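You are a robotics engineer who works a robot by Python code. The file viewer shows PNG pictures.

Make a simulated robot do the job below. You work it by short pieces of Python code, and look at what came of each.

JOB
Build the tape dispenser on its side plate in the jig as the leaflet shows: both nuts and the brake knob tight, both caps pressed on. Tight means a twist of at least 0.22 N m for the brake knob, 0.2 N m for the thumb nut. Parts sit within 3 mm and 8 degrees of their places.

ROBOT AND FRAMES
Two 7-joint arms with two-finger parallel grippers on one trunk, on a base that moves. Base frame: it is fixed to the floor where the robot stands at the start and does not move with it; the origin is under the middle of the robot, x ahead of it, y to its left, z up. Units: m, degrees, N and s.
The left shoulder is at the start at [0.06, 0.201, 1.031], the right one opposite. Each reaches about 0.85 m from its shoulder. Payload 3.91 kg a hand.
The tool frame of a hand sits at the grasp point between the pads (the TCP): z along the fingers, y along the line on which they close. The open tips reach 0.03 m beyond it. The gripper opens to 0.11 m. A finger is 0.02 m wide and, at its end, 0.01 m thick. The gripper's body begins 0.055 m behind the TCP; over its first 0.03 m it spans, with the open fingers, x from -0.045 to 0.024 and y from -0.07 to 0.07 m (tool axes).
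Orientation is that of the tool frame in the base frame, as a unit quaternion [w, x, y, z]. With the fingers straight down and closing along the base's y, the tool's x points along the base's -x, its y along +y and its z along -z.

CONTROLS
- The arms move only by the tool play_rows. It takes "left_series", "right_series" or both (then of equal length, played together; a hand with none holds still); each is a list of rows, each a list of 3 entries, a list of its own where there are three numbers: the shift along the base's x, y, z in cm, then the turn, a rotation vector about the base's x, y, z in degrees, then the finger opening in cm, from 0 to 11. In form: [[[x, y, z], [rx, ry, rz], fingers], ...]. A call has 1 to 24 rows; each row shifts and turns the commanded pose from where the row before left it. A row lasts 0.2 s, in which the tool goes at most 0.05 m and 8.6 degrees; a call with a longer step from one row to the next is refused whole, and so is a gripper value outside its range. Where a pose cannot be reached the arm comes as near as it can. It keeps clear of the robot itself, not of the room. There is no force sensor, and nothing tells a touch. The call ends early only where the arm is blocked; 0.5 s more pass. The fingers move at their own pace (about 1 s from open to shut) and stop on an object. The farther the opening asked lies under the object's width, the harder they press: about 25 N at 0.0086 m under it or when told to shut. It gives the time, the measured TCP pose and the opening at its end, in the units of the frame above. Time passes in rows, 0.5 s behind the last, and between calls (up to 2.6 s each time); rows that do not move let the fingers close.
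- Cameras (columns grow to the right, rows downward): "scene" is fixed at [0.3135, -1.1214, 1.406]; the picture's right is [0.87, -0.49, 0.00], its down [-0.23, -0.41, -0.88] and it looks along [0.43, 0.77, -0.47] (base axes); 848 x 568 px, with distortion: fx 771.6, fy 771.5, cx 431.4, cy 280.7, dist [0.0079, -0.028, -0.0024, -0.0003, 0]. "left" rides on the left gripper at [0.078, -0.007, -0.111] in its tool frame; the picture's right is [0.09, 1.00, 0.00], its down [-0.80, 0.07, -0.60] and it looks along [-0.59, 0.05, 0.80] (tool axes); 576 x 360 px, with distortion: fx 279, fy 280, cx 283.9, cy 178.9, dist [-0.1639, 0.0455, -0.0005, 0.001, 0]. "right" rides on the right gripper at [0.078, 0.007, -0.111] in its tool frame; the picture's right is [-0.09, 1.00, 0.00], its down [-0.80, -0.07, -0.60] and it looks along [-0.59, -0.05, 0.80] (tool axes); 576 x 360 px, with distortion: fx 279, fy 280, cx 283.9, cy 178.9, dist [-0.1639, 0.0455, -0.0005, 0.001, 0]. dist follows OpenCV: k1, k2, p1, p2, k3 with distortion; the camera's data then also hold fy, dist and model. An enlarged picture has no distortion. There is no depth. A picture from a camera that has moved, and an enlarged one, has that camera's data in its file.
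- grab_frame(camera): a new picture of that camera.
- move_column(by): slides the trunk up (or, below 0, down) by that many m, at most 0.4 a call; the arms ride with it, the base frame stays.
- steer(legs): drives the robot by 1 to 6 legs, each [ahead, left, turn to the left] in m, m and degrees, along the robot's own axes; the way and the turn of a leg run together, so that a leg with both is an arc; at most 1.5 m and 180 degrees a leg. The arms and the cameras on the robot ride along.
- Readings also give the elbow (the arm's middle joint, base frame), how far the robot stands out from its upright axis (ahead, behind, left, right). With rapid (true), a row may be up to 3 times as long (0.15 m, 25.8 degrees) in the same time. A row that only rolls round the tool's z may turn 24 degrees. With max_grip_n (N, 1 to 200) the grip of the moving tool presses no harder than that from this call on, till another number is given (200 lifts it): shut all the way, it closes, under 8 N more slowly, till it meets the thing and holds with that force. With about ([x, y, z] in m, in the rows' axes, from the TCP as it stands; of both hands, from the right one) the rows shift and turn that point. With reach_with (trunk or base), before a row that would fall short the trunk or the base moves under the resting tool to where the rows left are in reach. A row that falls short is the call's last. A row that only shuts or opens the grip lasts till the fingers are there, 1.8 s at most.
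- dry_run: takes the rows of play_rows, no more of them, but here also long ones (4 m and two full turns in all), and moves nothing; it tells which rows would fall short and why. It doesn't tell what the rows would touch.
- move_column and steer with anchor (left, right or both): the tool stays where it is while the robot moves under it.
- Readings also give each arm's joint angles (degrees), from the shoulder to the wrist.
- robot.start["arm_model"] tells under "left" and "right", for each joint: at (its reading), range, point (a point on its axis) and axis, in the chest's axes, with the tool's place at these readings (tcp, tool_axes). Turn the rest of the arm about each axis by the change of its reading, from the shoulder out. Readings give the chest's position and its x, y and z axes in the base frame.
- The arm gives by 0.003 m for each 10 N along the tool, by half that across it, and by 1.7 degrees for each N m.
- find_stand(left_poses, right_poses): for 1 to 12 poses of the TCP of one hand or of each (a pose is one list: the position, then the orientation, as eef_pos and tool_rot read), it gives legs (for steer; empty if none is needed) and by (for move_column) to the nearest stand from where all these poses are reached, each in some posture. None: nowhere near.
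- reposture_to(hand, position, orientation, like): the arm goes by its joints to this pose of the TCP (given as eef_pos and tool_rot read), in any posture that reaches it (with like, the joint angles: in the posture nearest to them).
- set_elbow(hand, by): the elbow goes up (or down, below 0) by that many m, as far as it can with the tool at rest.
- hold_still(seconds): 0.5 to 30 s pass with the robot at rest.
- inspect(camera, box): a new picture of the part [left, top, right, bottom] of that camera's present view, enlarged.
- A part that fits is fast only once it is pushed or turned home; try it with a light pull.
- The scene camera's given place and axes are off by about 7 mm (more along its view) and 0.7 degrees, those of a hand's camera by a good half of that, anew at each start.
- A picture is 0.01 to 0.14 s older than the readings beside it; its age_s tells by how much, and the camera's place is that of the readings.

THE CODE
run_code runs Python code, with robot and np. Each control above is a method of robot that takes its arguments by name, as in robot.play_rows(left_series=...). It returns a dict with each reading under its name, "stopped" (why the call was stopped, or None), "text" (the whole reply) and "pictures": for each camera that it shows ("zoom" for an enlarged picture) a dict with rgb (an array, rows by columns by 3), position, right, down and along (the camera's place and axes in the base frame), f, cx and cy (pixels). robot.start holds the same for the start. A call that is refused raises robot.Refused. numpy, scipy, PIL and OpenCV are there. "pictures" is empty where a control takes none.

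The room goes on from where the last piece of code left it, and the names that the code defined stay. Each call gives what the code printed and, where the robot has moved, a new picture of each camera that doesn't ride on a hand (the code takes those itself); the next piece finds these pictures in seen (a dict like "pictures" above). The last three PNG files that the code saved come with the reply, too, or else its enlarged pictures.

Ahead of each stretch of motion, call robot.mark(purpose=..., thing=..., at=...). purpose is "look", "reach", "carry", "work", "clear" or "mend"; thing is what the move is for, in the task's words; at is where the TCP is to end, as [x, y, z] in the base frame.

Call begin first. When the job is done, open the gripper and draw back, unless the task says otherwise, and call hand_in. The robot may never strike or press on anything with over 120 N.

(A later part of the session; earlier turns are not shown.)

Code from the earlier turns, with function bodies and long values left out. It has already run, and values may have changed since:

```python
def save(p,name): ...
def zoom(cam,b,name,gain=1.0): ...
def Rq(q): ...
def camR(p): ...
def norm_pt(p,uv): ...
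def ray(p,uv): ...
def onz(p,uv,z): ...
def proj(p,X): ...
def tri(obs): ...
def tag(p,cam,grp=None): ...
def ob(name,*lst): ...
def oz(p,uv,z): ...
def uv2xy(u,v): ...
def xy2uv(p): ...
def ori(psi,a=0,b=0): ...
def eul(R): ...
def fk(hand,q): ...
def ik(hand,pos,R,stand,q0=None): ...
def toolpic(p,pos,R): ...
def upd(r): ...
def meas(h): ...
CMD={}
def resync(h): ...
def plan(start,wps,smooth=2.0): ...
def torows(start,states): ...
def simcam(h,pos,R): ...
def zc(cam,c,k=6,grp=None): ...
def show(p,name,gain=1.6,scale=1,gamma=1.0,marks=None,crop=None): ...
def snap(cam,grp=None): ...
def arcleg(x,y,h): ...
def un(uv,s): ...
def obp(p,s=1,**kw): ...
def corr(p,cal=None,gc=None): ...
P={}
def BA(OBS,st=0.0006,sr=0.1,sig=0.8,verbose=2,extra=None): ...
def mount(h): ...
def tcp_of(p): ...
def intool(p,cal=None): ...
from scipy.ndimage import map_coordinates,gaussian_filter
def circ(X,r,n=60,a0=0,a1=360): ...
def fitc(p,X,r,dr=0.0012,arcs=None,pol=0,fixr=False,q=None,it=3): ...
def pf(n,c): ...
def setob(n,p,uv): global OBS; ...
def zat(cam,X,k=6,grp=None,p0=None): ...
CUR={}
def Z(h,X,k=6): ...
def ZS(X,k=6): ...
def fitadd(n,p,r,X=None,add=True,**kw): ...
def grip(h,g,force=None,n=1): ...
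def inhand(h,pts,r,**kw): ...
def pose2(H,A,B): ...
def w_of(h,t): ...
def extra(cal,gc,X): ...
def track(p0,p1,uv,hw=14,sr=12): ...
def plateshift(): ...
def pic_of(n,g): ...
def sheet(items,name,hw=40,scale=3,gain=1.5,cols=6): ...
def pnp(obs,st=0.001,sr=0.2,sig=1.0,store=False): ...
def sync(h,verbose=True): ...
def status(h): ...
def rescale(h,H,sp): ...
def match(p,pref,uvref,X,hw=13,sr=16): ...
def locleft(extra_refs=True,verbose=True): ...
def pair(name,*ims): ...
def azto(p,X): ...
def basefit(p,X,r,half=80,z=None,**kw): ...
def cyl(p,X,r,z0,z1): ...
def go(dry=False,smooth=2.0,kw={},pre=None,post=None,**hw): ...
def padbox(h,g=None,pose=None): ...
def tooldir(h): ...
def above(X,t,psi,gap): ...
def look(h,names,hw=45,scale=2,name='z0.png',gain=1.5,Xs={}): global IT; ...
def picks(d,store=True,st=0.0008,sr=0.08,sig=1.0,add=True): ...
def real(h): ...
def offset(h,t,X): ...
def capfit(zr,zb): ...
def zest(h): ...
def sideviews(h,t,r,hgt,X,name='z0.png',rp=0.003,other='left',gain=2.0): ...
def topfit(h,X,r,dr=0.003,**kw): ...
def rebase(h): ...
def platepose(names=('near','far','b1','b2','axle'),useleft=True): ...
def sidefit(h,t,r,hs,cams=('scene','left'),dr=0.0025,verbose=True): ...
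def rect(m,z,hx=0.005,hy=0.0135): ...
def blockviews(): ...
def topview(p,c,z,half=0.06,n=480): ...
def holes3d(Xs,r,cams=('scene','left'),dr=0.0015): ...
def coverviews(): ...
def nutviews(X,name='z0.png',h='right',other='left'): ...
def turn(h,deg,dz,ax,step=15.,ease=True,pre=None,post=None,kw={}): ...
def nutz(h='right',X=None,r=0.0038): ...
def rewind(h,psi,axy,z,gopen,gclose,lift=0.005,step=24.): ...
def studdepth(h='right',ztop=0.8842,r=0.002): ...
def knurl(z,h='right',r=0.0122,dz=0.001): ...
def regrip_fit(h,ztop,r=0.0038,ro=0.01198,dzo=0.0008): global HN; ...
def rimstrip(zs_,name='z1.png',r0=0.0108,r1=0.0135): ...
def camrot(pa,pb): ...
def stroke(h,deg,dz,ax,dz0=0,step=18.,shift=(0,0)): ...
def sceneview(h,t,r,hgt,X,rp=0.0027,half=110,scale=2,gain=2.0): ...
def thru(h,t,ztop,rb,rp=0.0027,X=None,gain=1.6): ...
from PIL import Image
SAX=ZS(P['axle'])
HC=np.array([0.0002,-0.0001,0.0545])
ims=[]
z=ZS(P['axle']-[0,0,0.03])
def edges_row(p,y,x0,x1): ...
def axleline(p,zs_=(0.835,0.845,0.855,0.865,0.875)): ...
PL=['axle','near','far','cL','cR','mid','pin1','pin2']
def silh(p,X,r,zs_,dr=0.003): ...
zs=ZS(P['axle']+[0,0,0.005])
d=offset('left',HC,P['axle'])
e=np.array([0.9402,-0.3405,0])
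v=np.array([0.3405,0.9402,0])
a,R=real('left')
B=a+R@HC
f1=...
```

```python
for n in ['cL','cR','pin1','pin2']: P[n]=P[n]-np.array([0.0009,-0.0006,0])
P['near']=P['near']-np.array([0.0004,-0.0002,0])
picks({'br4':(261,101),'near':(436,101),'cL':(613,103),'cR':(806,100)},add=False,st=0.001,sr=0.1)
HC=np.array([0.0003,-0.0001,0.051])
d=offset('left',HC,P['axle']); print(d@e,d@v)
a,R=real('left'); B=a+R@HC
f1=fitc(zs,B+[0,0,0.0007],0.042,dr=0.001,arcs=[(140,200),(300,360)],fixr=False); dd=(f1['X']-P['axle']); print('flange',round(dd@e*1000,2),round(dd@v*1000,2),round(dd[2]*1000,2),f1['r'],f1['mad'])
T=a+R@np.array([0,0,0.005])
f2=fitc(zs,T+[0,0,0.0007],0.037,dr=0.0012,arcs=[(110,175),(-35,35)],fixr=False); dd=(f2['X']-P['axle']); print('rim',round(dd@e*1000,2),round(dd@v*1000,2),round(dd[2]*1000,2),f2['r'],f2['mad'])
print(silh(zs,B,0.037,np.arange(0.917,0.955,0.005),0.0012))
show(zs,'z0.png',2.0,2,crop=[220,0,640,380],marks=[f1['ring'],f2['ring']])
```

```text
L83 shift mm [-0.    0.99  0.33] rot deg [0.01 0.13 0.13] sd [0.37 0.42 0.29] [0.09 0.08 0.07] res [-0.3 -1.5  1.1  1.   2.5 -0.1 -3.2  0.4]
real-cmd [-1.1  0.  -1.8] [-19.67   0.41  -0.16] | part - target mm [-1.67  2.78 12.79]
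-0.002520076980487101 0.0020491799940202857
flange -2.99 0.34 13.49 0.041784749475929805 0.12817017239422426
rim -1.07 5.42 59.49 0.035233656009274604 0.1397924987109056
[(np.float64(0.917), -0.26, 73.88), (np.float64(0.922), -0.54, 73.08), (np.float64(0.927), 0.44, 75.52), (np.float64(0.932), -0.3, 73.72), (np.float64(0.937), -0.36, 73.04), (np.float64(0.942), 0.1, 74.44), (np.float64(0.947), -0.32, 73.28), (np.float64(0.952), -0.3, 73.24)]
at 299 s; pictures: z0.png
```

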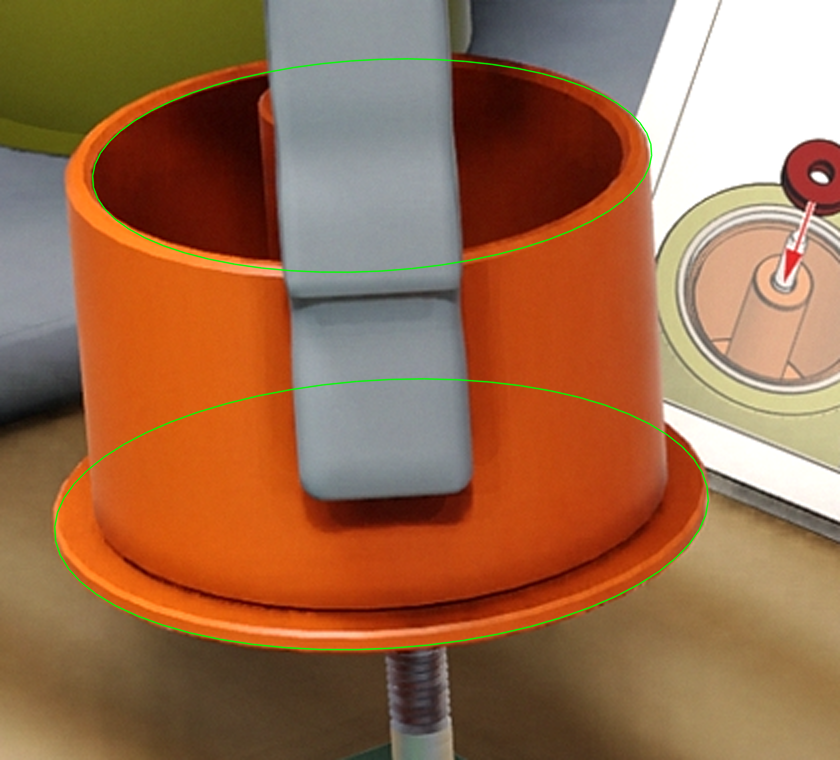

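```python
go(left=[dict(dp=[0.0017,-0.0024,-0.006],v=0.003)])
sync('left')
look('left',['br4','near','cL','cR'],45,name='z0.png')
```

```text
L84 cmd [ 0.6885 -0.0862  0.954 ] [-20.   0.   0.] | cam-cmd [ 0.  -1.7 -0.7] [ 0.15  0.25 -0.14] | read-cmd [ 0.3 -1.4 -0.9] [ 0.08  0.32 -0.17] | g 0.0727 q7 24.2 t 300.1
tile 180 px; marks at 90
at 300 s; pictures: scene, z0.png
```

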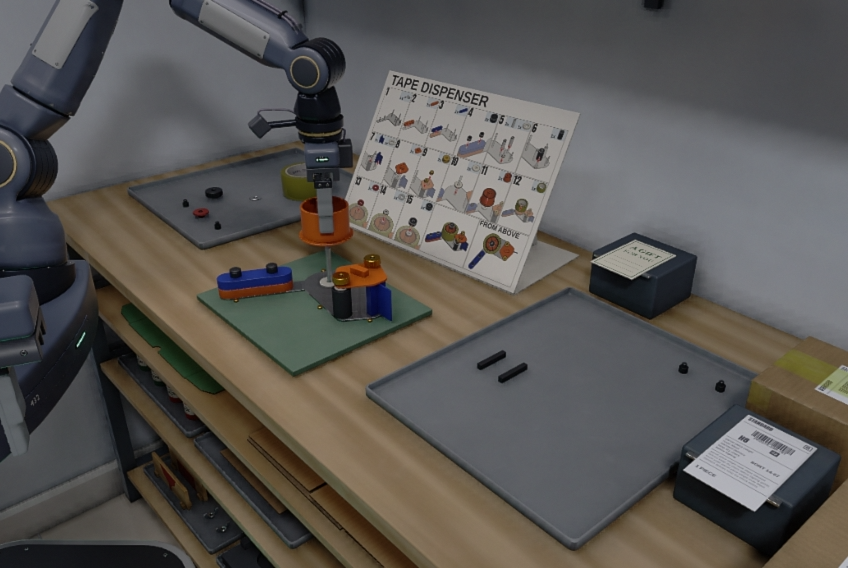

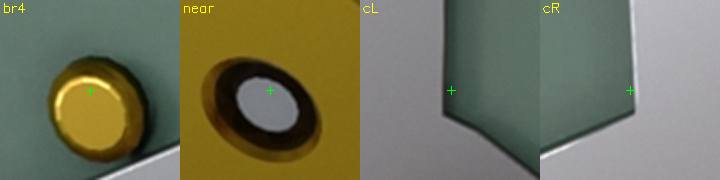

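```python
picks({'br4':(89,114),'near':(267,105),'cL':(442,114),'cR':(636,113)},add=False,st=0.001,sr=0.1)
HC=np.array([0.0006,-0.0001,0.051])
d=offset('left',HC,P['axle']); print(d@e,d@v)
a,R=real('left'); B=a+R@HC
zs=ZS(P['axle']+[0,0,0.005])
print(silh(zs,P['axle'],0.037,np.arange(0.912,0.95,0.005),0.0018)); print(silh(zs,P['axle'],0.004,[0.845,0.855,0.865,0.875],0.002))
f1=fitc(zs,B,0.042,dr=0.001,arcs=[(175,325)],fixr=True); dd=(f1['X']-P['axle']); print('flange',round(dd@e*1000,2),round(dd@v*1000,2),round(dd[2]*1000,2),f1['r'],f1['mad'])
show(zs,'z0.png',2.0,2,crop=[220,60,640,440],marks=[f1['ring']])
```

```text
L84 shift mm [-0.82  0.5  -0.1 ] rot deg [0.   0.16 0.14] sd [0.36 0.41 0.28] [0.09 0.08 0.06] res [ 0.5 -1.6  1.   1.1  2.6  0.  -4.1  0.1]
real-cmd [-1.1 -1.  -1. ] [-19.71   0.41  -0.2 ] | part - target mm [-0.21 -0.56  7.66]
-1.674410323961578e-06 -0.0005988299929884915
[(np.float64(0.912), -0.36, 73.52), (np.float64(0.917), -0.51, 73.46), (np.float64(0.922), -0.63, 73.1), (np.float64(0.927), -0.54, 73.52), (np.float64(0.932), 0.27, 74.78), (np.float64(0.937), 0.09, 74.06), (np.float64(0.942), -0.48, 73.28), (np.float64(0.947), -0.48, 73.28)]
[(0.845, -0.1, 7.93), (0.855, 0.03, 7.93), (0.865, 0.0, 8.0), (0.875, -0.03, 7.8)]
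flange -0.12 -1.28 7.66 0.042 0.23744469489863154
at 300 s; pictures: z0.png
```

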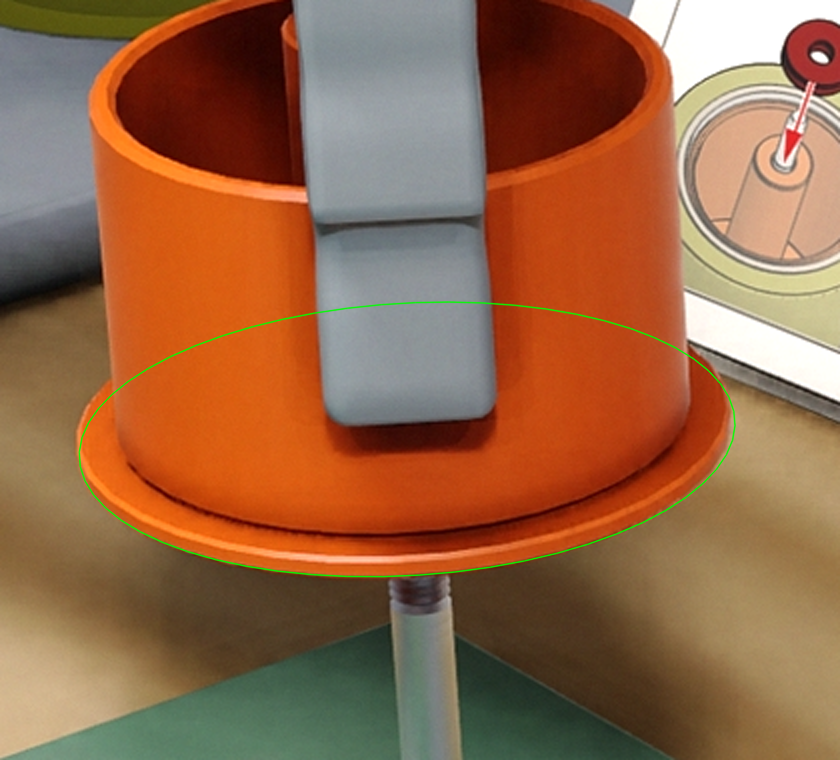

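```python
go(left=[dict(dp=[0.0002,0.0001,-0.014],v=0.003)])
sync('left')
za=Z('left',w_of('left',[0,0,0.03]),k=2.0); q=intool(za)
def hubfit(za):
    q=intool(za); res={}
    for n,zz,r,arcs in [('bore',-0.0033,0.0045,None),('rim',0.0055,0.037,[(-50,50),(130,230)]),('flange',0.052,0.042,[(-70,70)])]:
        c_=fitc(za,[0,0,zz],r,dr=0.002,arcs=arcs,q=q,fixr=(n in('rim','flange'))); res[n]=c_; print(n,(c_['X']*1000).round(2),round(c_['r']*1000,2),round(c_['mad'],3))
    return res
hubfit(za)
zs=ZS(P['axle']+[0,0,0.005])
print(silh(zs,P['axle'],0.037,np.arange(0.898,0.935,0.005),0.0018)); print(silh(zs,P['axle'],0.004,[0.845,0.855,0.86],0.002))
f1=fitc(zs,B-[0,0,0.014],0.042,dr=0.0015,arcs=[(175,325)],fixr=True); dd=(f1['X']-P['axle']); print('flange',round(dd@e*1000,2),round(dd@v*1000,2),round(dd[2]*1000,2),f1['r'],f1['mad'])
show(zs,'z0.png',2.0,1,marks=[f1['ring']])
```

```text
L85 cmd [ 0.6887 -0.0861  0.94  ] [-20.   0.   0.] | cam-cmd [ 0.3 -2.2 -1.1] [ 0.11  0.23 -0.22] | read-cmd [-0.  -1.  -1.8] [ 0.08  0.32 -0.17] | g 0.0727 q7 24.6 t 301.7
bore [ 0.09 -0.17 -3.3 ] 4.42 0.058
rim [-0.05 -0.16  5.5 ] 37.0 0.107
flange [ 0.42  0.01 52.  ] 42.0 0.063
[(np.float64(0.898), 0.3, 72.92), (np.float64(0.903), 0.48, 73.52), (np.float64(0.908), 0.69, 73.7), (np.float64(0.913), 0.51, 73.58), (np.float64(0.918), 0.51, 73.34), (np.float64(0.923), 0.6, 73.4), (np.float64(0.928), 0.48, 73.4), (np.float64(0.933), 1.35, 74.78)]
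[(0.845, -0.1, 7.93), (0.855, 0.03, 7.93), (0.86, -0.03, 8.07)]
flange 0.59 -2.08 -6.34 0.042 0.12992203733859856
at 302 s; pictures: scene, z0.png
```

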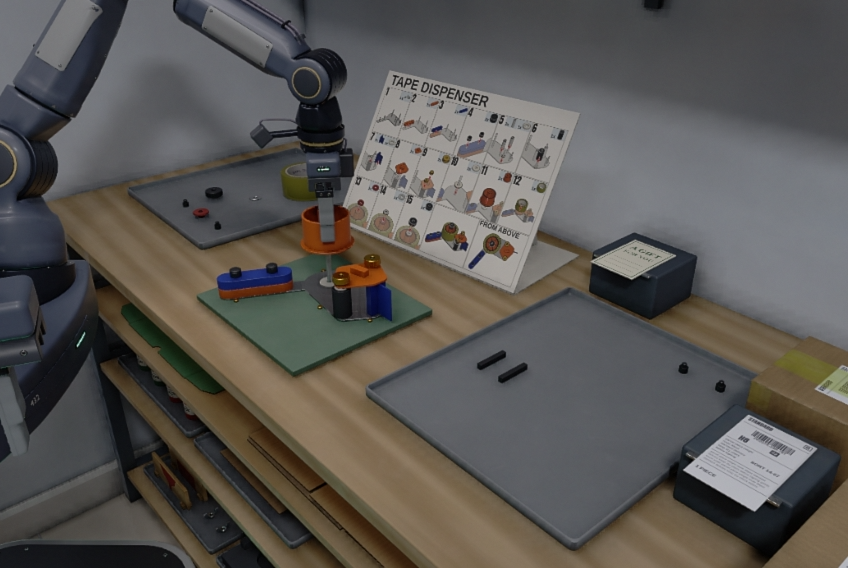

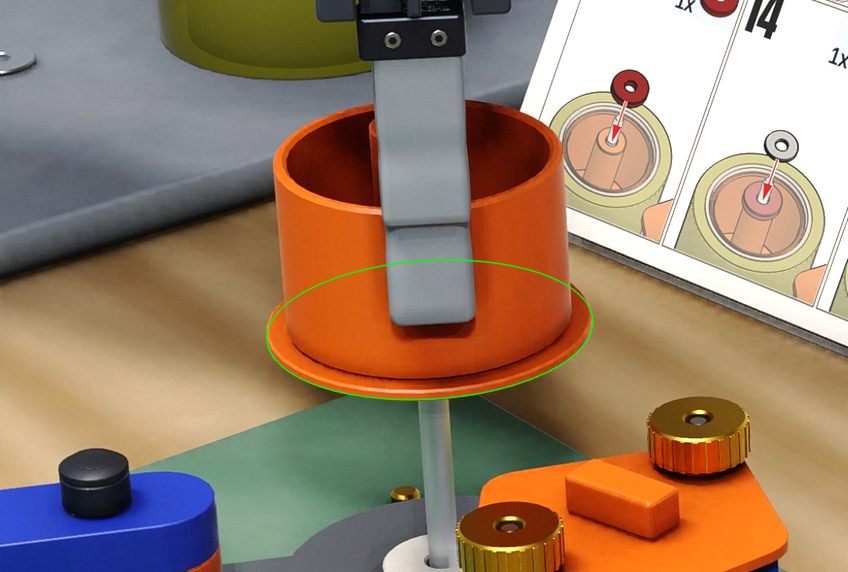

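```python
c=CMD['left']
go(left=[dict(p=[c[0]-0.0009,c[1]+0.0005,0.882],v=0.010),dict(z=0.8725,v=0.003)])
sync('left')
za=Z('left',w_of('left',[0,0,0.01]),k=2.0)
hubfit(za)
zs=ZS(np.r_[P['axle'][:2],0.84])
f1=fitc(zs,np.r_[P['axle'][:2],0.8205],0.042,dr=0.002,arcs=[(165,235)],fixr=True); dd=(f1['X']-P['axle']); print('flange',round(dd@e*1000,2),round(dd@v*1000,2),round(dd[2]*1000,2),f1['r'],f1['mad'])
show(zs,'z0.png',2.0,1,marks=[proj(corr(zs),circ(np.r_[P['axle'][:2],0.8185],0.042))]); show(za,'z1.png',1.6,1.5)
```

```text
L86 cmd [ 0.6878 -0.0856  0.8725] [-20.   0.   0.] | cam-cmd [-0.9 -2.5 -1.4] [ 0.13  0.07 -0.09] | read-cmd [ 0.6 -2.4 -2.7] [ 0.08  0.32 -0.17] | g 0.0727 q7 26.7 t 304.1
bore [-1.29  0.34 -3.3 ] 4.59 0.234
rim [-0.06 -0.15  5.5 ] 37.0 0.131
flange [ 0.28  0.04 52.  ] 42.0 0.11
flange -0.47 0.47 -73.86 0.042 0.09142986854708546
at 304 s; pictures: scene, z0.png, z1.png
```

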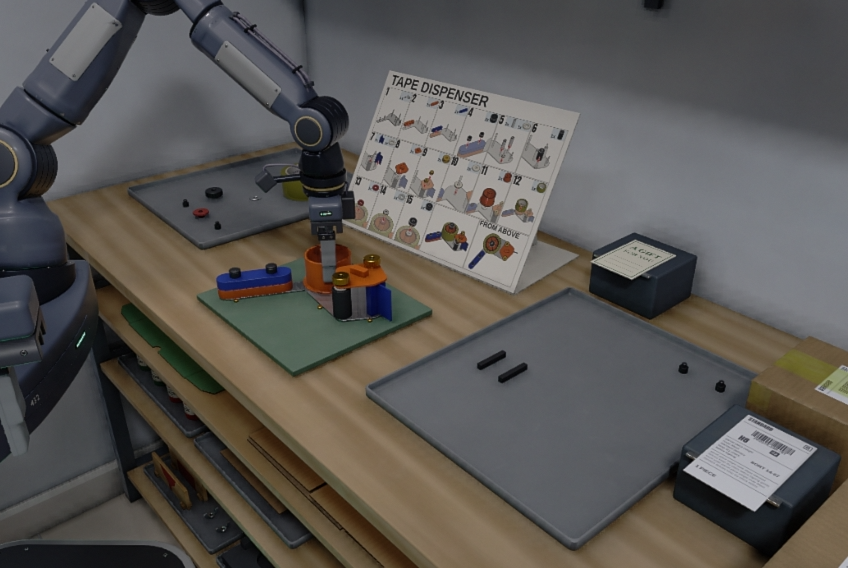

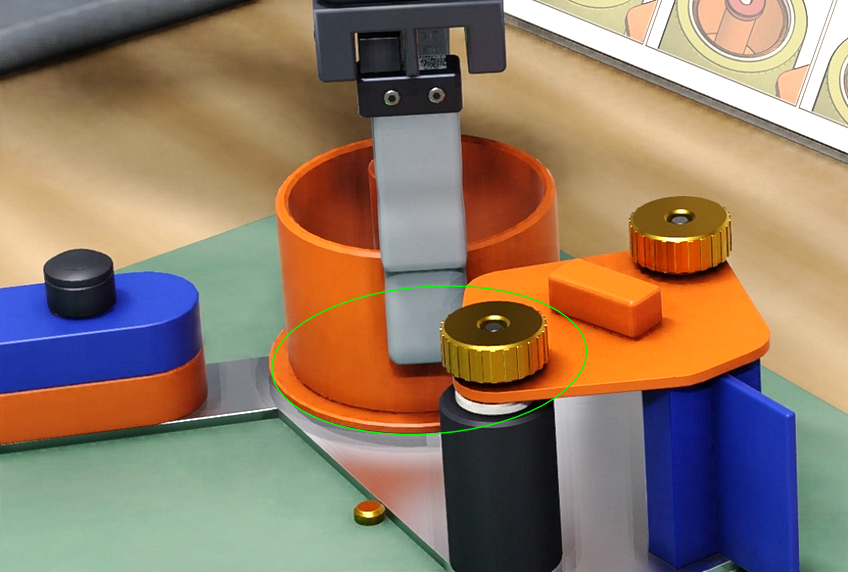

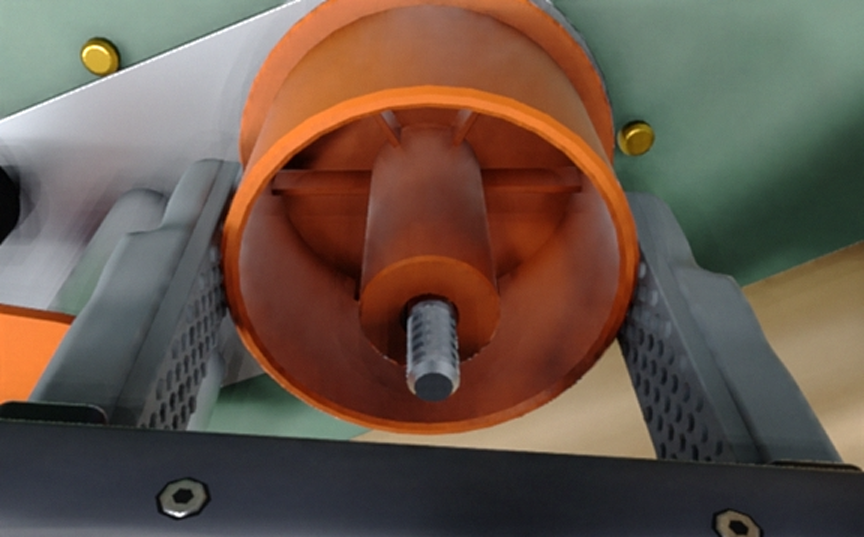

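```python
robot.mark(purpose='clear',thing='orange hub',at=[0.688,-0.086,0.94])
go(pre=0.083,left=[dict(z=0.94,v=0.03)])
sync('left')
zs=ZS(np.r_[P['axle'][:2],0.85])
print(silh(zs,P['axle'],0.004,[0.884,0.888,0.891],0.002))
for zz in (0.8185,):
    f1=fitc(zs,np.r_[P['axle'][:2],zz],0.042,dr=0.001,arcs=[(165,235)],fixr=True); dd=(f1['X']-P['axle']); print('flange',round(dd@e*1000,2),round(dd@v*1000,2),round(dd[2]*1000,2),f1['r'],f1['mad'])
za=Z('left',np.r_[P['axle'][:2],0.86],k=3)
mk=[proj(corr(zs),circ(np.r_[P['axle'][:2],0.8185],0.042)),proj(corr(zs),circ(np.r_[P['axle'][:2],0.8645],0.037)),proj(corr(zs),circ(np.r_[P['axle'][:2],0.8735],0.012)),proj(corr(zs),circ(P['axle'],0.0027))]
show(zs,'z0.png',2.0,1.5,marks=mk,crop=[150,60,750,520]); show(za,'z1.png',1.6,1.5)
go(dry=True,left=[dict(p=[0.73,0.22,0.94],psi=-35,g=0.11,v=0.05),dict(p=[0.801,0.327,0.915],psi=-40),dict(z=0.86)])
```

```text
L87 cmd [ 0.6878 -0.0856  0.94  ] [-20.   0.   0.] | cam-cmd [-2.3 -2.2 -0.4] [ 0.17  0.19 -0.11] | read-cmd [-3.3 -2.1 -1.1] [ 0.08  0.32 -0.17] | g 0.0828 q7 25.2 t 306.2
[(0.884, -0.83, 7.8), (0.888, -0.93, 8.0), (0.891, 0.3, 10.6)]
flange 0.06 -0.38 -75.86 0.042 0.10027241444017856
13 rows; every row is in reach
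at 306 s; pictures: scene, z0.png, z1.png
```

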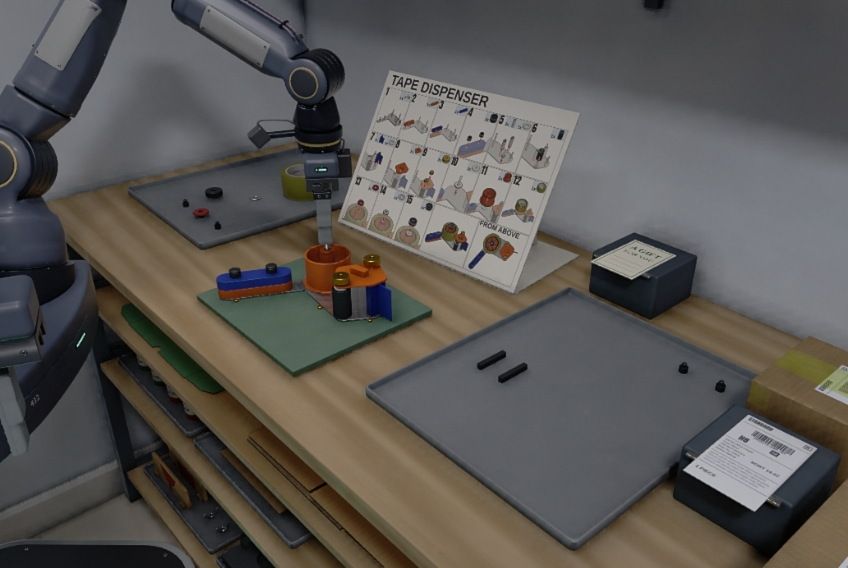

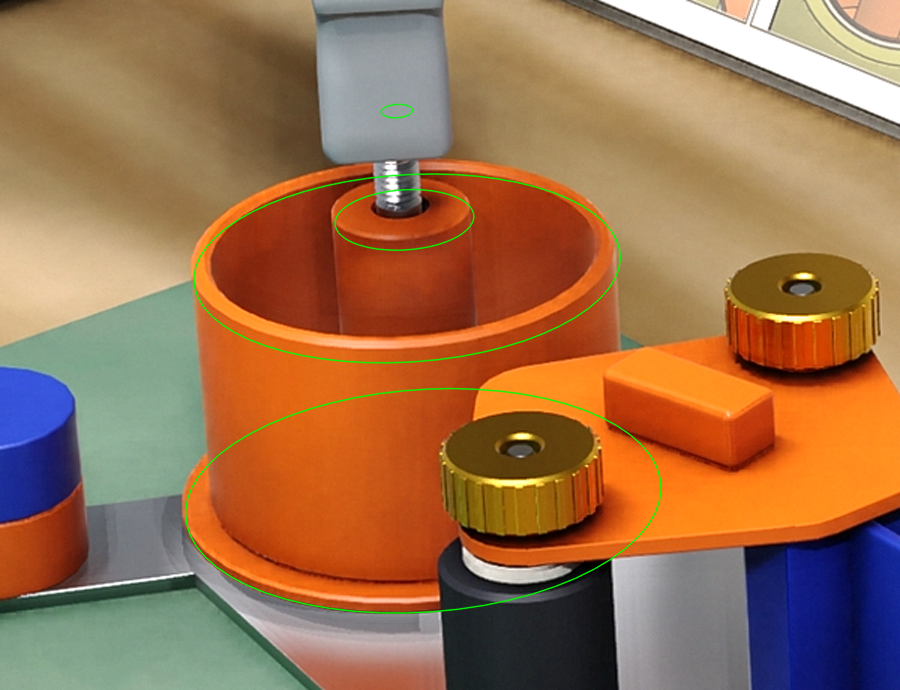

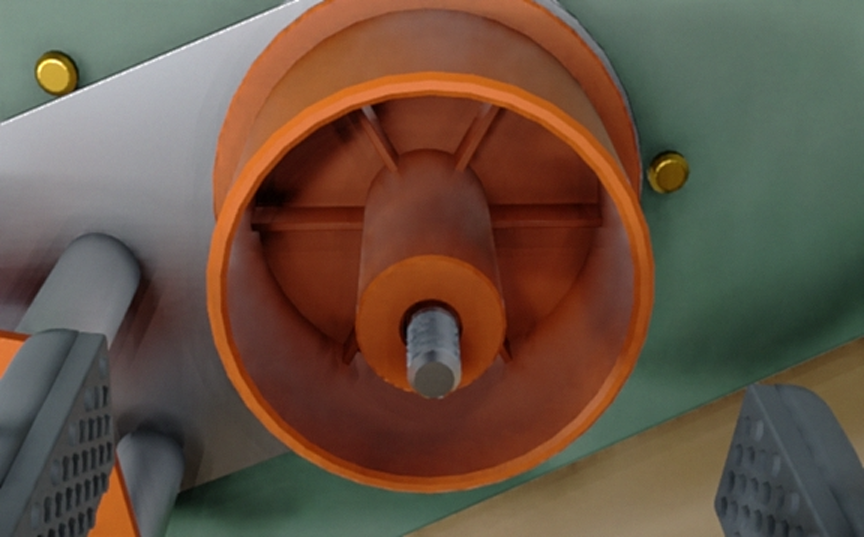

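```python
P['axle']=P['axle']-0.00085*e
robot.mark(purpose='reach',thing='tape roll',at=[0.802,0.329,0.861])
go(left=[dict(p=[0.725,0.21,0.94],psi=-35,g=0.11,v=0.05),dict(p=[0.803,0.329,0.912],psi=-40,v=0.035),dict(z=0.895,v=0.010)])
sync('left')
za=Z('left',np.r_[P['tape'][:2],0.84],k=1.8)
res={}
for n,zz,r,arcs in [('out',0.851,0.0507,[(-100,-20),(90,190)]),('in',0.851,0.038,[(90,190)])]:
    c_=fitc(za,[P['tape'][0],P['tape'][1],zz],r,dr=0.004,arcs=arcs); res[n]=c_; print(n,c_['X'].round(4),round(c_['r']*1000,2),round(c_['mad'],3))
show(za,'z0.png',1.6,1.6,marks=[c_['ring'] for c_ in res.values()]+[proj(corr(za),b) for b in padbox('left')])
show(CUR['left'],'z1.png',1.6,1.5); print(tcp_of(CUR['left'])[0])
```

```text
L88 cmd [0.803 0.329 0.895] [-40.   0.   0.] | cam-cmd [-1.  -1.5 -1.9] [-0.09  0.19  0.04] | read-cmd [-3.  -0.4 -3.7] [-0.13  0.19  0.18] | g 0.1086 q7 -55.4 t 310.0
out [0.7997 0.3318 0.851 ] 49.51 0.386
in [0.8016 0.3307 0.851 ] 35.96 0.228
[0.802  0.3275 0.8931]
at 310 s; pictures: scene, z0.png, z1.png
```

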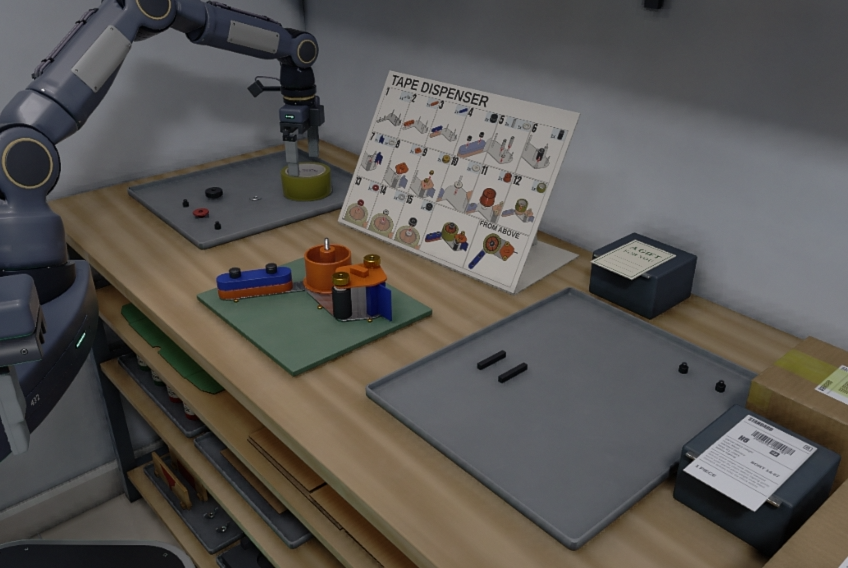

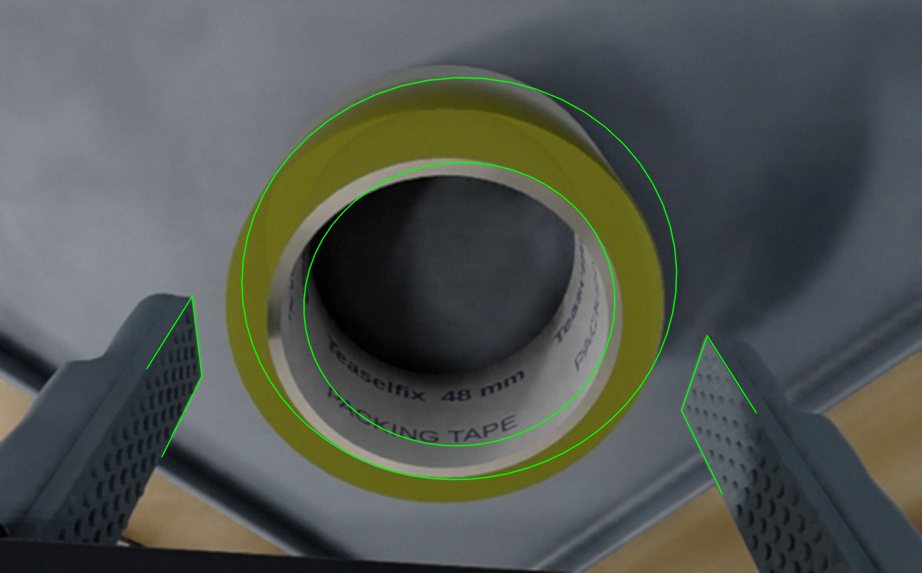

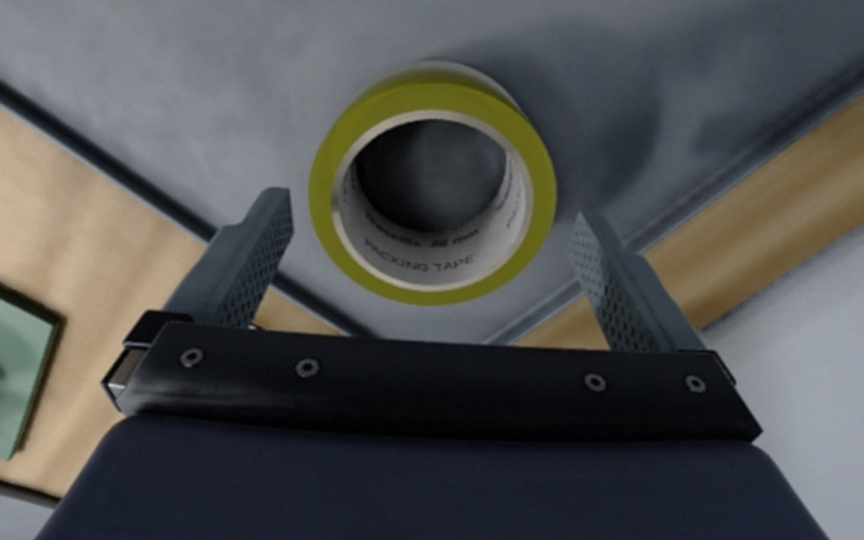

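```python
q=intool(za); res={}
zt=0.041
for n,zz,r,arcs in [('out',zt,0.0507,[(60,300)]),('core',zt,0.0415,None),('in',zt,0.038,[(-60,60)]),('bot',zt+0.048,0.038,[(130,230)])]:
    c_=fitc(za,[-0.001,0,zz],r,dr=0.0022,arcs=arcs,q=q,fixr=(n in('in','bot'))); res[n]=c_; print(n,(c_['X']*1000).round(2),round(c_['r']*1000,2),round(c_['mad'],3))
show(za,'z0.png',1.6,1.6,marks=[c_['ring'] for c_ in res.values()])
```

```text
out [-1.81 -0.98 41.  ] 50.63 0.075
core [-2.33 -0.9  41.  ] 41.57 0.062
in [-2.21 -0.77 41.  ] 38.0 0.045
bot [-2.88 -0.88 89.  ] 38.0 0.095
at 310 s; pictures: z0.png
```

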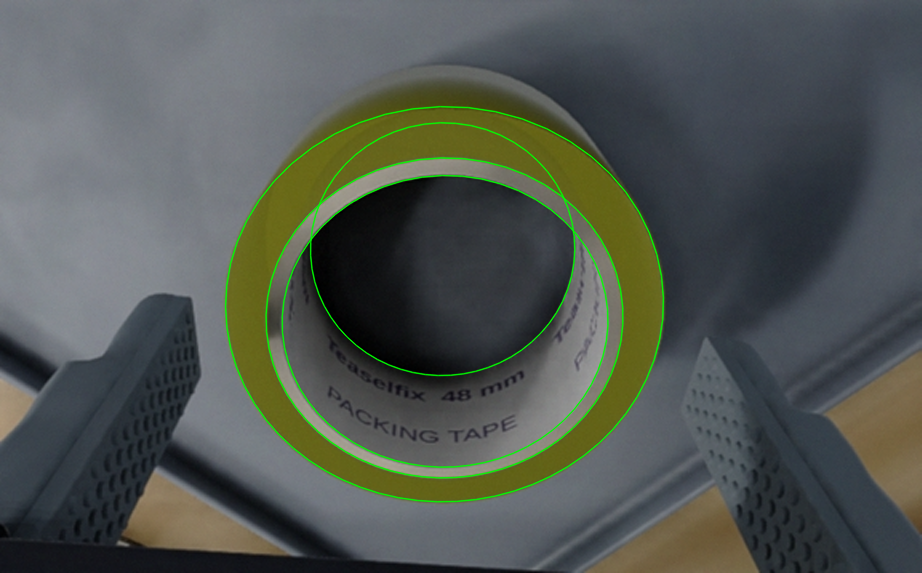

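```python
dd=ori(-40)@np.array([-0.0018,-0.0007,0]); c=CMD['left']
go(left=[dict(p=[c[0]+dd[0],c[1]+dd[1],0.886],v=0.005),dict(z=0.863,v=0.007)],post=0.090)
sync('left')
def tapefit(za,zt,x0=0.0):
    q=intool(za); res={}
    for n,zz,r,arcs in [('core',zt,0.0415,None),('in',zt,0.038,[(-60,60)]),('bot',zt+0.048,0.038,[(130,230)])]:
        c_=fitc(za,[x0,0,zz],r,dr=0.0018,arcs=arcs,q=q,fixr=(n in('in','bot'))); res[n]=c_; print(n,(c_['X']*1000).round(2),round(c_['r']*1000,2),round(c_['mad'],3))
    return res
za=Z('left',w_of('left',[0,0,0.02]),k=1.8); res=tapefit(za,0.0095)
show(za,'z0.png',1.6,1.6,marks=[c_['ring'] for c_ in res.values()])
show(ZS(P['tape']),'z1.png',2.0)
```

```text
L89 cmd [0.8039 0.3273 0.863 ] [-40.   0.   0.] | cam-cmd [-1.9 -0.7 -2.7] [-0.08  0.23  0.02] | read-cmd [-1.5 -2.9 -4.4] [-0.13  0.51  0.06] | g 0.1017 q7 -54.8 t 312.7
core [-0.05 -0.15  9.5 ] 41.84 0.072
in [ 0.39 -0.03  9.5 ] 38.0 0.06
bot [-0.7 -0.2 57.5] 38.0 0.132
at 313 s; pictures: scene, z0.png, z1.png
```

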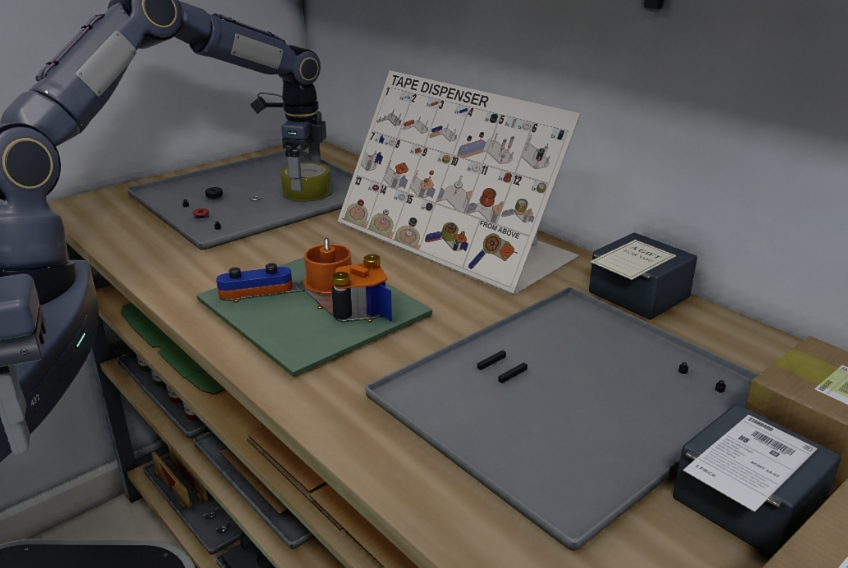

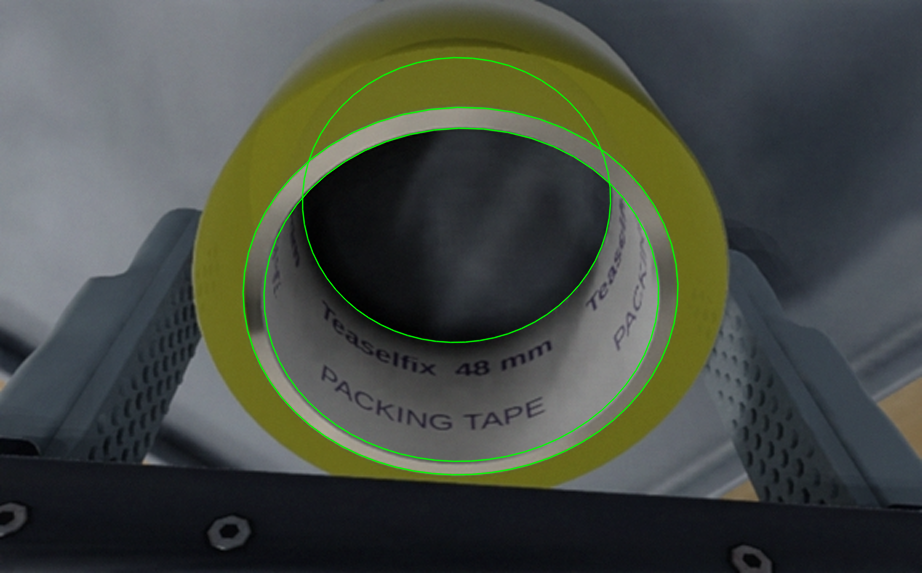

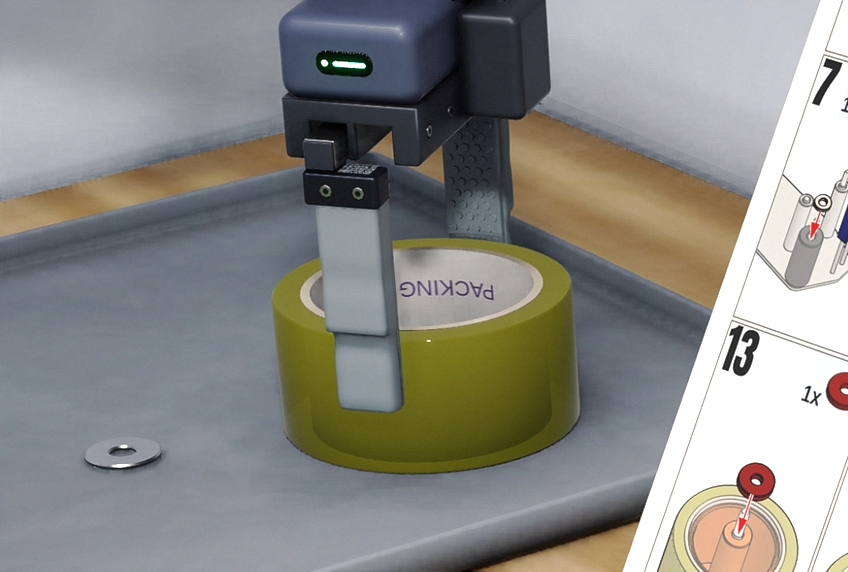

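```python
HC=np.array([0.0,-0.0001,0.0567])
robot.mark(purpose='carry',thing='tape roll',at=[0.686,-0.086,0.879])
go(left=[dict(p=[0.800,0.327,0.905],v=0.025),dict(p=[0.715,0.21,0.972],v=0.05),dict(p=[0.6872,-0.0845,0.972],v=0.05),dict(z=0.938,v=0.009)])
sync('left')
za=Z('left',w_of('left',[0,0,0.04]),k=1.8); res=tapefit(za,0.0087)
show(za,'z0.png',1.6,1.6,marks=[c_['ring'] for c_ in res.values()])
zs=ZS(P['axle']-[0,0,0.01]); show(zs,'z1.png',2.0)
```

```text
L90 cmd [ 0.6872 -0.0845  0.938 ] [-40.   0.   0.] | cam-cmd [-0.9 -1.2 -0.6] [-0.12  0.16 -0.11] | read-cmd [-2.  -1.3 -1.5] [-0.13  0.32 -0.12] | g 0.1016 q7 6.6 t 317.2
core [ 0.39 -0.18  8.7 ] 41.56 0.074
in [ 0.56 -0.14  8.7 ] 38.0 0.053
bot [ 0.07 -0.11 56.7 ] 38.0 0.211
at 317 s; pictures: scene, z0.png, z1.png
```

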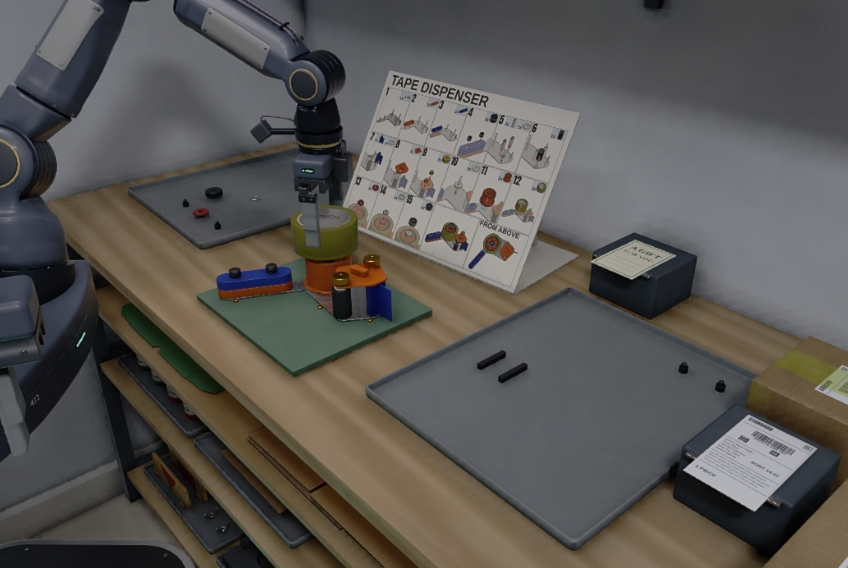

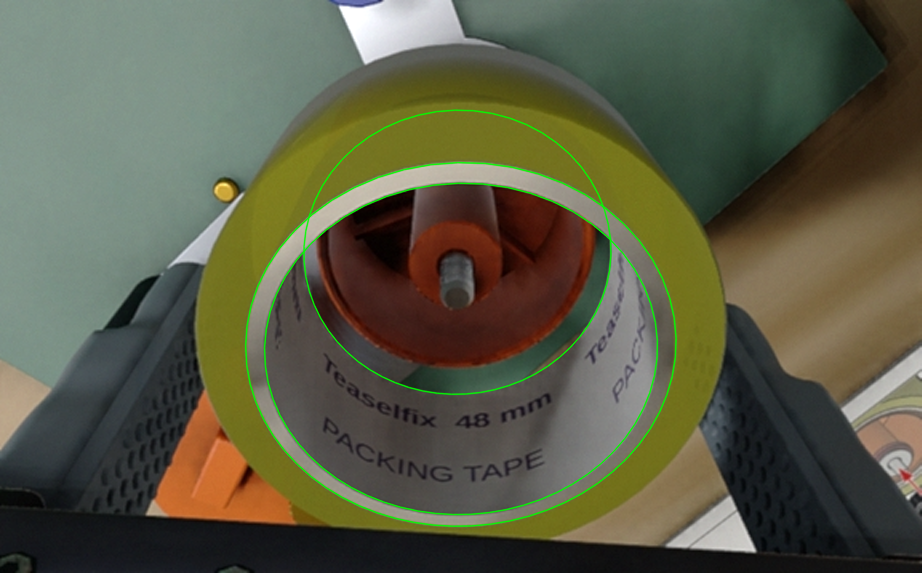

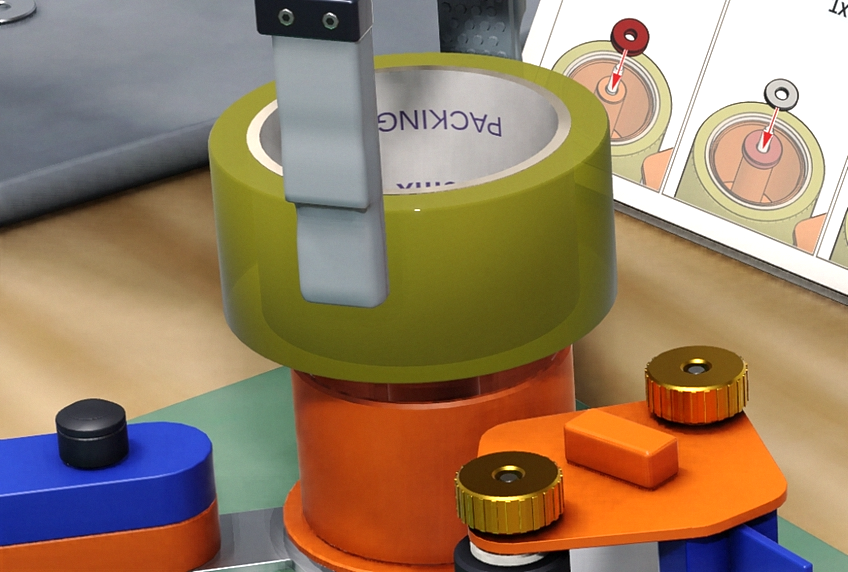

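```python
def tapeoff(ztape):
    z=Z('left',w_of('left',[0,0,zest('left')-0.872]),k=3.5); q=intool(z); zz=zest('left')
    c1=fitc(z,[0,0,zz-0.8665],0.0367,dr=0.002,arcs=[(100,260)],q=q,fixr=True); print('rim in tool',(c1['X']*1000).round(2),c1['mad'])
    c2=fitc(z,[0,0,zz-0.8752],0.012,dr=0.002,arcs=[(100,260)],q=q,fixr=True); print('boss in tool',(c2['X']*1000).round(2),c2['mad'])
    c3=fitc(z,[0,0,0.0567],0.038,dr=0.0015,arcs=[(110,250)],q=q,fixr=True); print('tape bottom',(c3['X']*1000).round(2),c3['mad'])
    zs=ZS(P['axle']-[0,0,0.01])
    print('tape',silh(zs,P['axle'],0.051,ztape+np.arange(0.008,0.045,0.007),0.003))
    print('hub',silh(zs,P['axle'],0.0367,[0.856,0.860,0.863],0.002))
    show(z,'z0.png',2.0,1.6,marks=[c1['ring'],c2['ring'],c3['ring']])
    return zs
zs=tapeoff(0.8805)
```

```text
rim in tool [-1.45 -0.   70.73] 0.1294665911195786
boss in tool [-1.36 -0.27 62.03] 0.08598558467003745
tape bottom [-0.02 -0.11 56.7 ] 0.09887299186541604
tape [(np.float64(0.8885), -1.15, 102.1), (np.float64(0.8955), -1.35, 102.1), (np.float64(0.9025), -0.8, 101.6), (np.float64(0.9095), -0.95, 101.5), (np.float64(0.9165), -1.25, 102.3), (np.float64(0.9235), -1.3, 102.0)]
hub [(0.856, 0.4, 73.4), (0.86, 0.43, 73.33), (0.863, 0.47, 73.53)]
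at 317 s; pictures: z0.png
```

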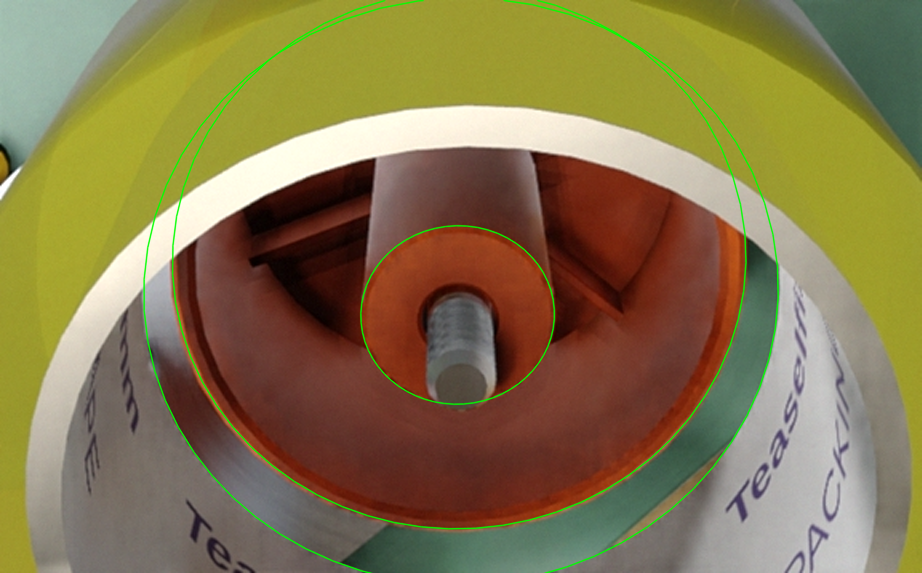

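```python
c=CMD['left']
go(left=[dict(p=[c[0]+0.0007,c[1]-0.0006,c[2]-0.007],v=0.0035),dict(z=c[2]-0.021,v=0.0035)])
sync('left')
z=Z('left',w_of('left',[0,0,0.04]),k=2.2); res=tapefit(z,0.0087); q=intool(z); zz=zest('left')
c2=fitc(z,[0,0,zz-0.8752],0.012,dr=0.002,arcs=[(100,260)],q=q,fixr=True); print('boss in tool',(c2['X']*1000).round(2),c2['mad'])
zs=ZS(P['axle']-[0,0,0.02])
print('tape',silh(zs,P['axle'],0.051,0.86+np.arange(0.015,0.045,0.007),0.003)); print('hub',silh(zs,P['axle'],0.0367,[0.835,0.84],0.002))
show(z,'z0.png',1.8,1.6,marks=[c2['ring']]); show(zs,'z1.png',2.0)
```

```text
L91 cmd [ 0.6879 -0.0851  0.917 ] [-40.   0.   0.] | cam-cmd [-1.4 -1.9 -0.9] [ 0.    0.19 -0.07] | read-cmd [-2.  -3.5 -0.3] [-0.13  0.32 -0.12] | g 0.1016 q7 7.4 t 319.3
core [ 0.4  -0.15  8.7 ] 41.53 0.054
in [ 0.58 -0.17  8.7 ] 38.0 0.048
bot [-1.6   2.65 56.7 ] 38.0 0.308
boss in tool [-0.03 -0.78 41.51] 0.19230573582961624
tape [(np.float64(0.875), 0.05, 101.9), (np.float64(0.882), -0.15, 101.9), (np.float64(0.889), -0.25, 102.1), (np.float64(0.896), -0.2, 102.0), (np.float64(0.903), -0.65, 99.9)]
hub [(0.835, -0.67, 70.73), (0.84, -0.63, 71.2)]
at 319 s; pictures: scene, z0.png, z1.png
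```

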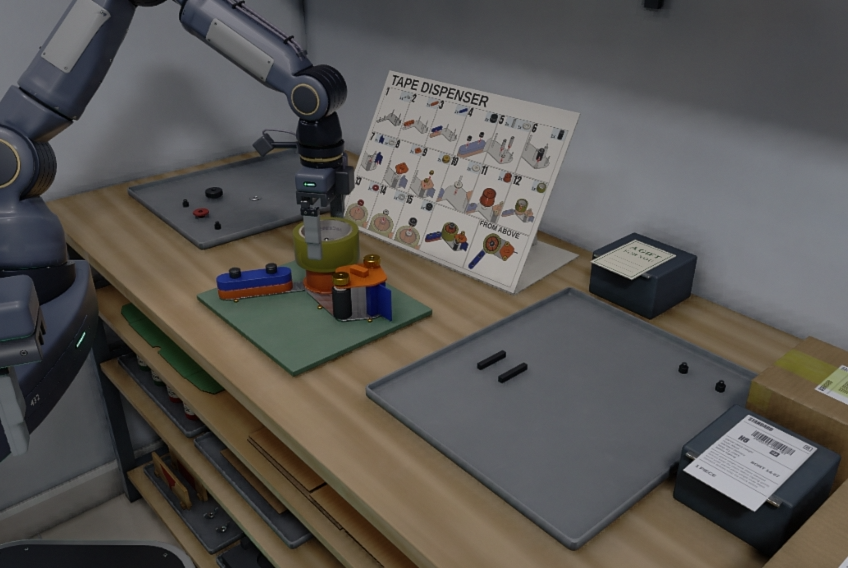

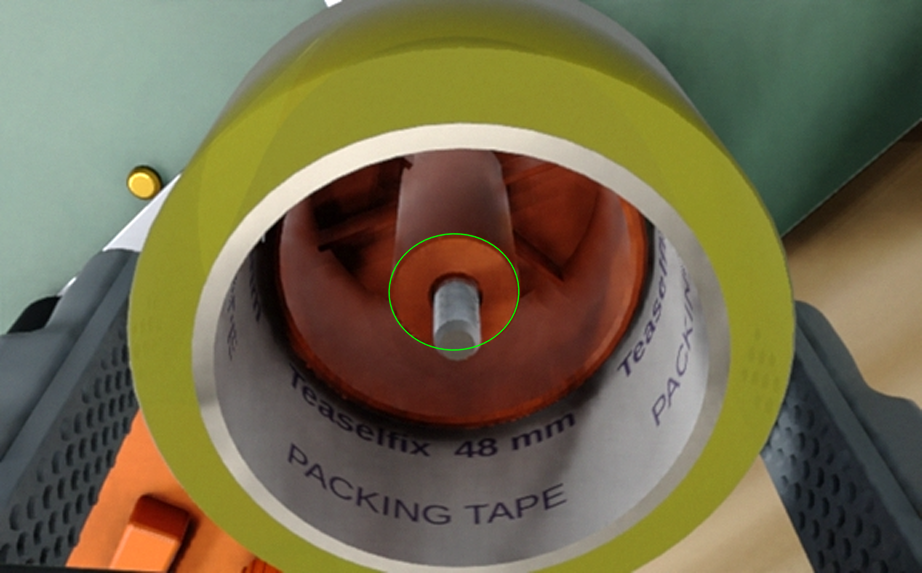

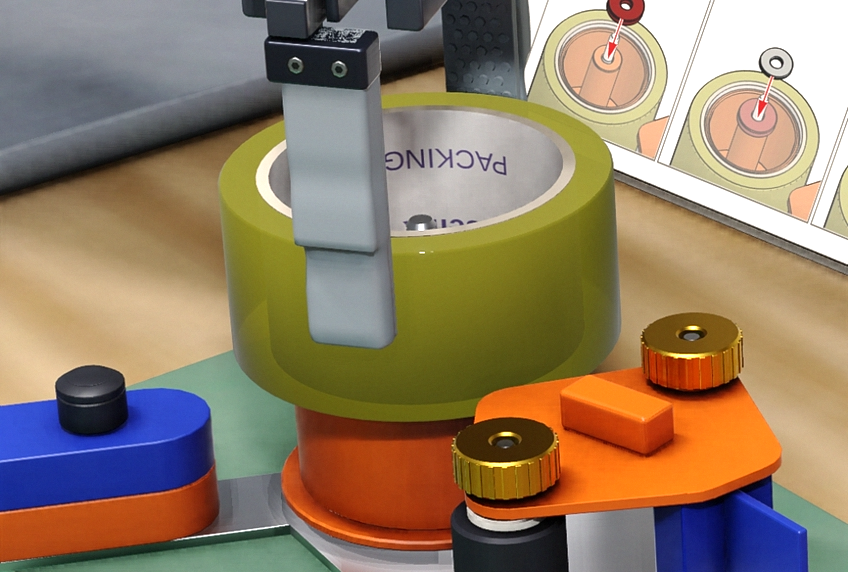

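```python
go(left=[dict(z=0.887,v=0.008),dict(z=0.879,v=0.003)])
sync('left')
z=Z('left',w_of('left',[0,0,0.02]),k=1.6); res=tapefit(z,0.0087)
zs=ZS(P['axle']-[0,0,0.04])
show(z,'z0.png',1.8,1.6); show(zs,'z1.png',2.0,marks=[proj(corr(zs),circ(np.r_[P['axle'][:2],0.821],0.051))])
```

```text
L92 cmd [ 0.6879 -0.0851  0.879 ] [-40.   0.   0.] | cam-cmd [-2.3 -0.7 -0. ] [-0.05  0.07 -0.07] | read-cmd [-2.7 -0.5 -2.5] [-0.13  0.32 -0.12] | g 0.1016 q7 9.5 t 321.5
core [ 0.47 -0.2   8.7 ] 41.55 0.066
in [ 0.48 -0.13  8.7 ] 38.0 0.04
bot [ 0.72  1.31 56.7 ] 38.0 0.101
at 322 s; pictures: scene, z0.png, z1.png
```

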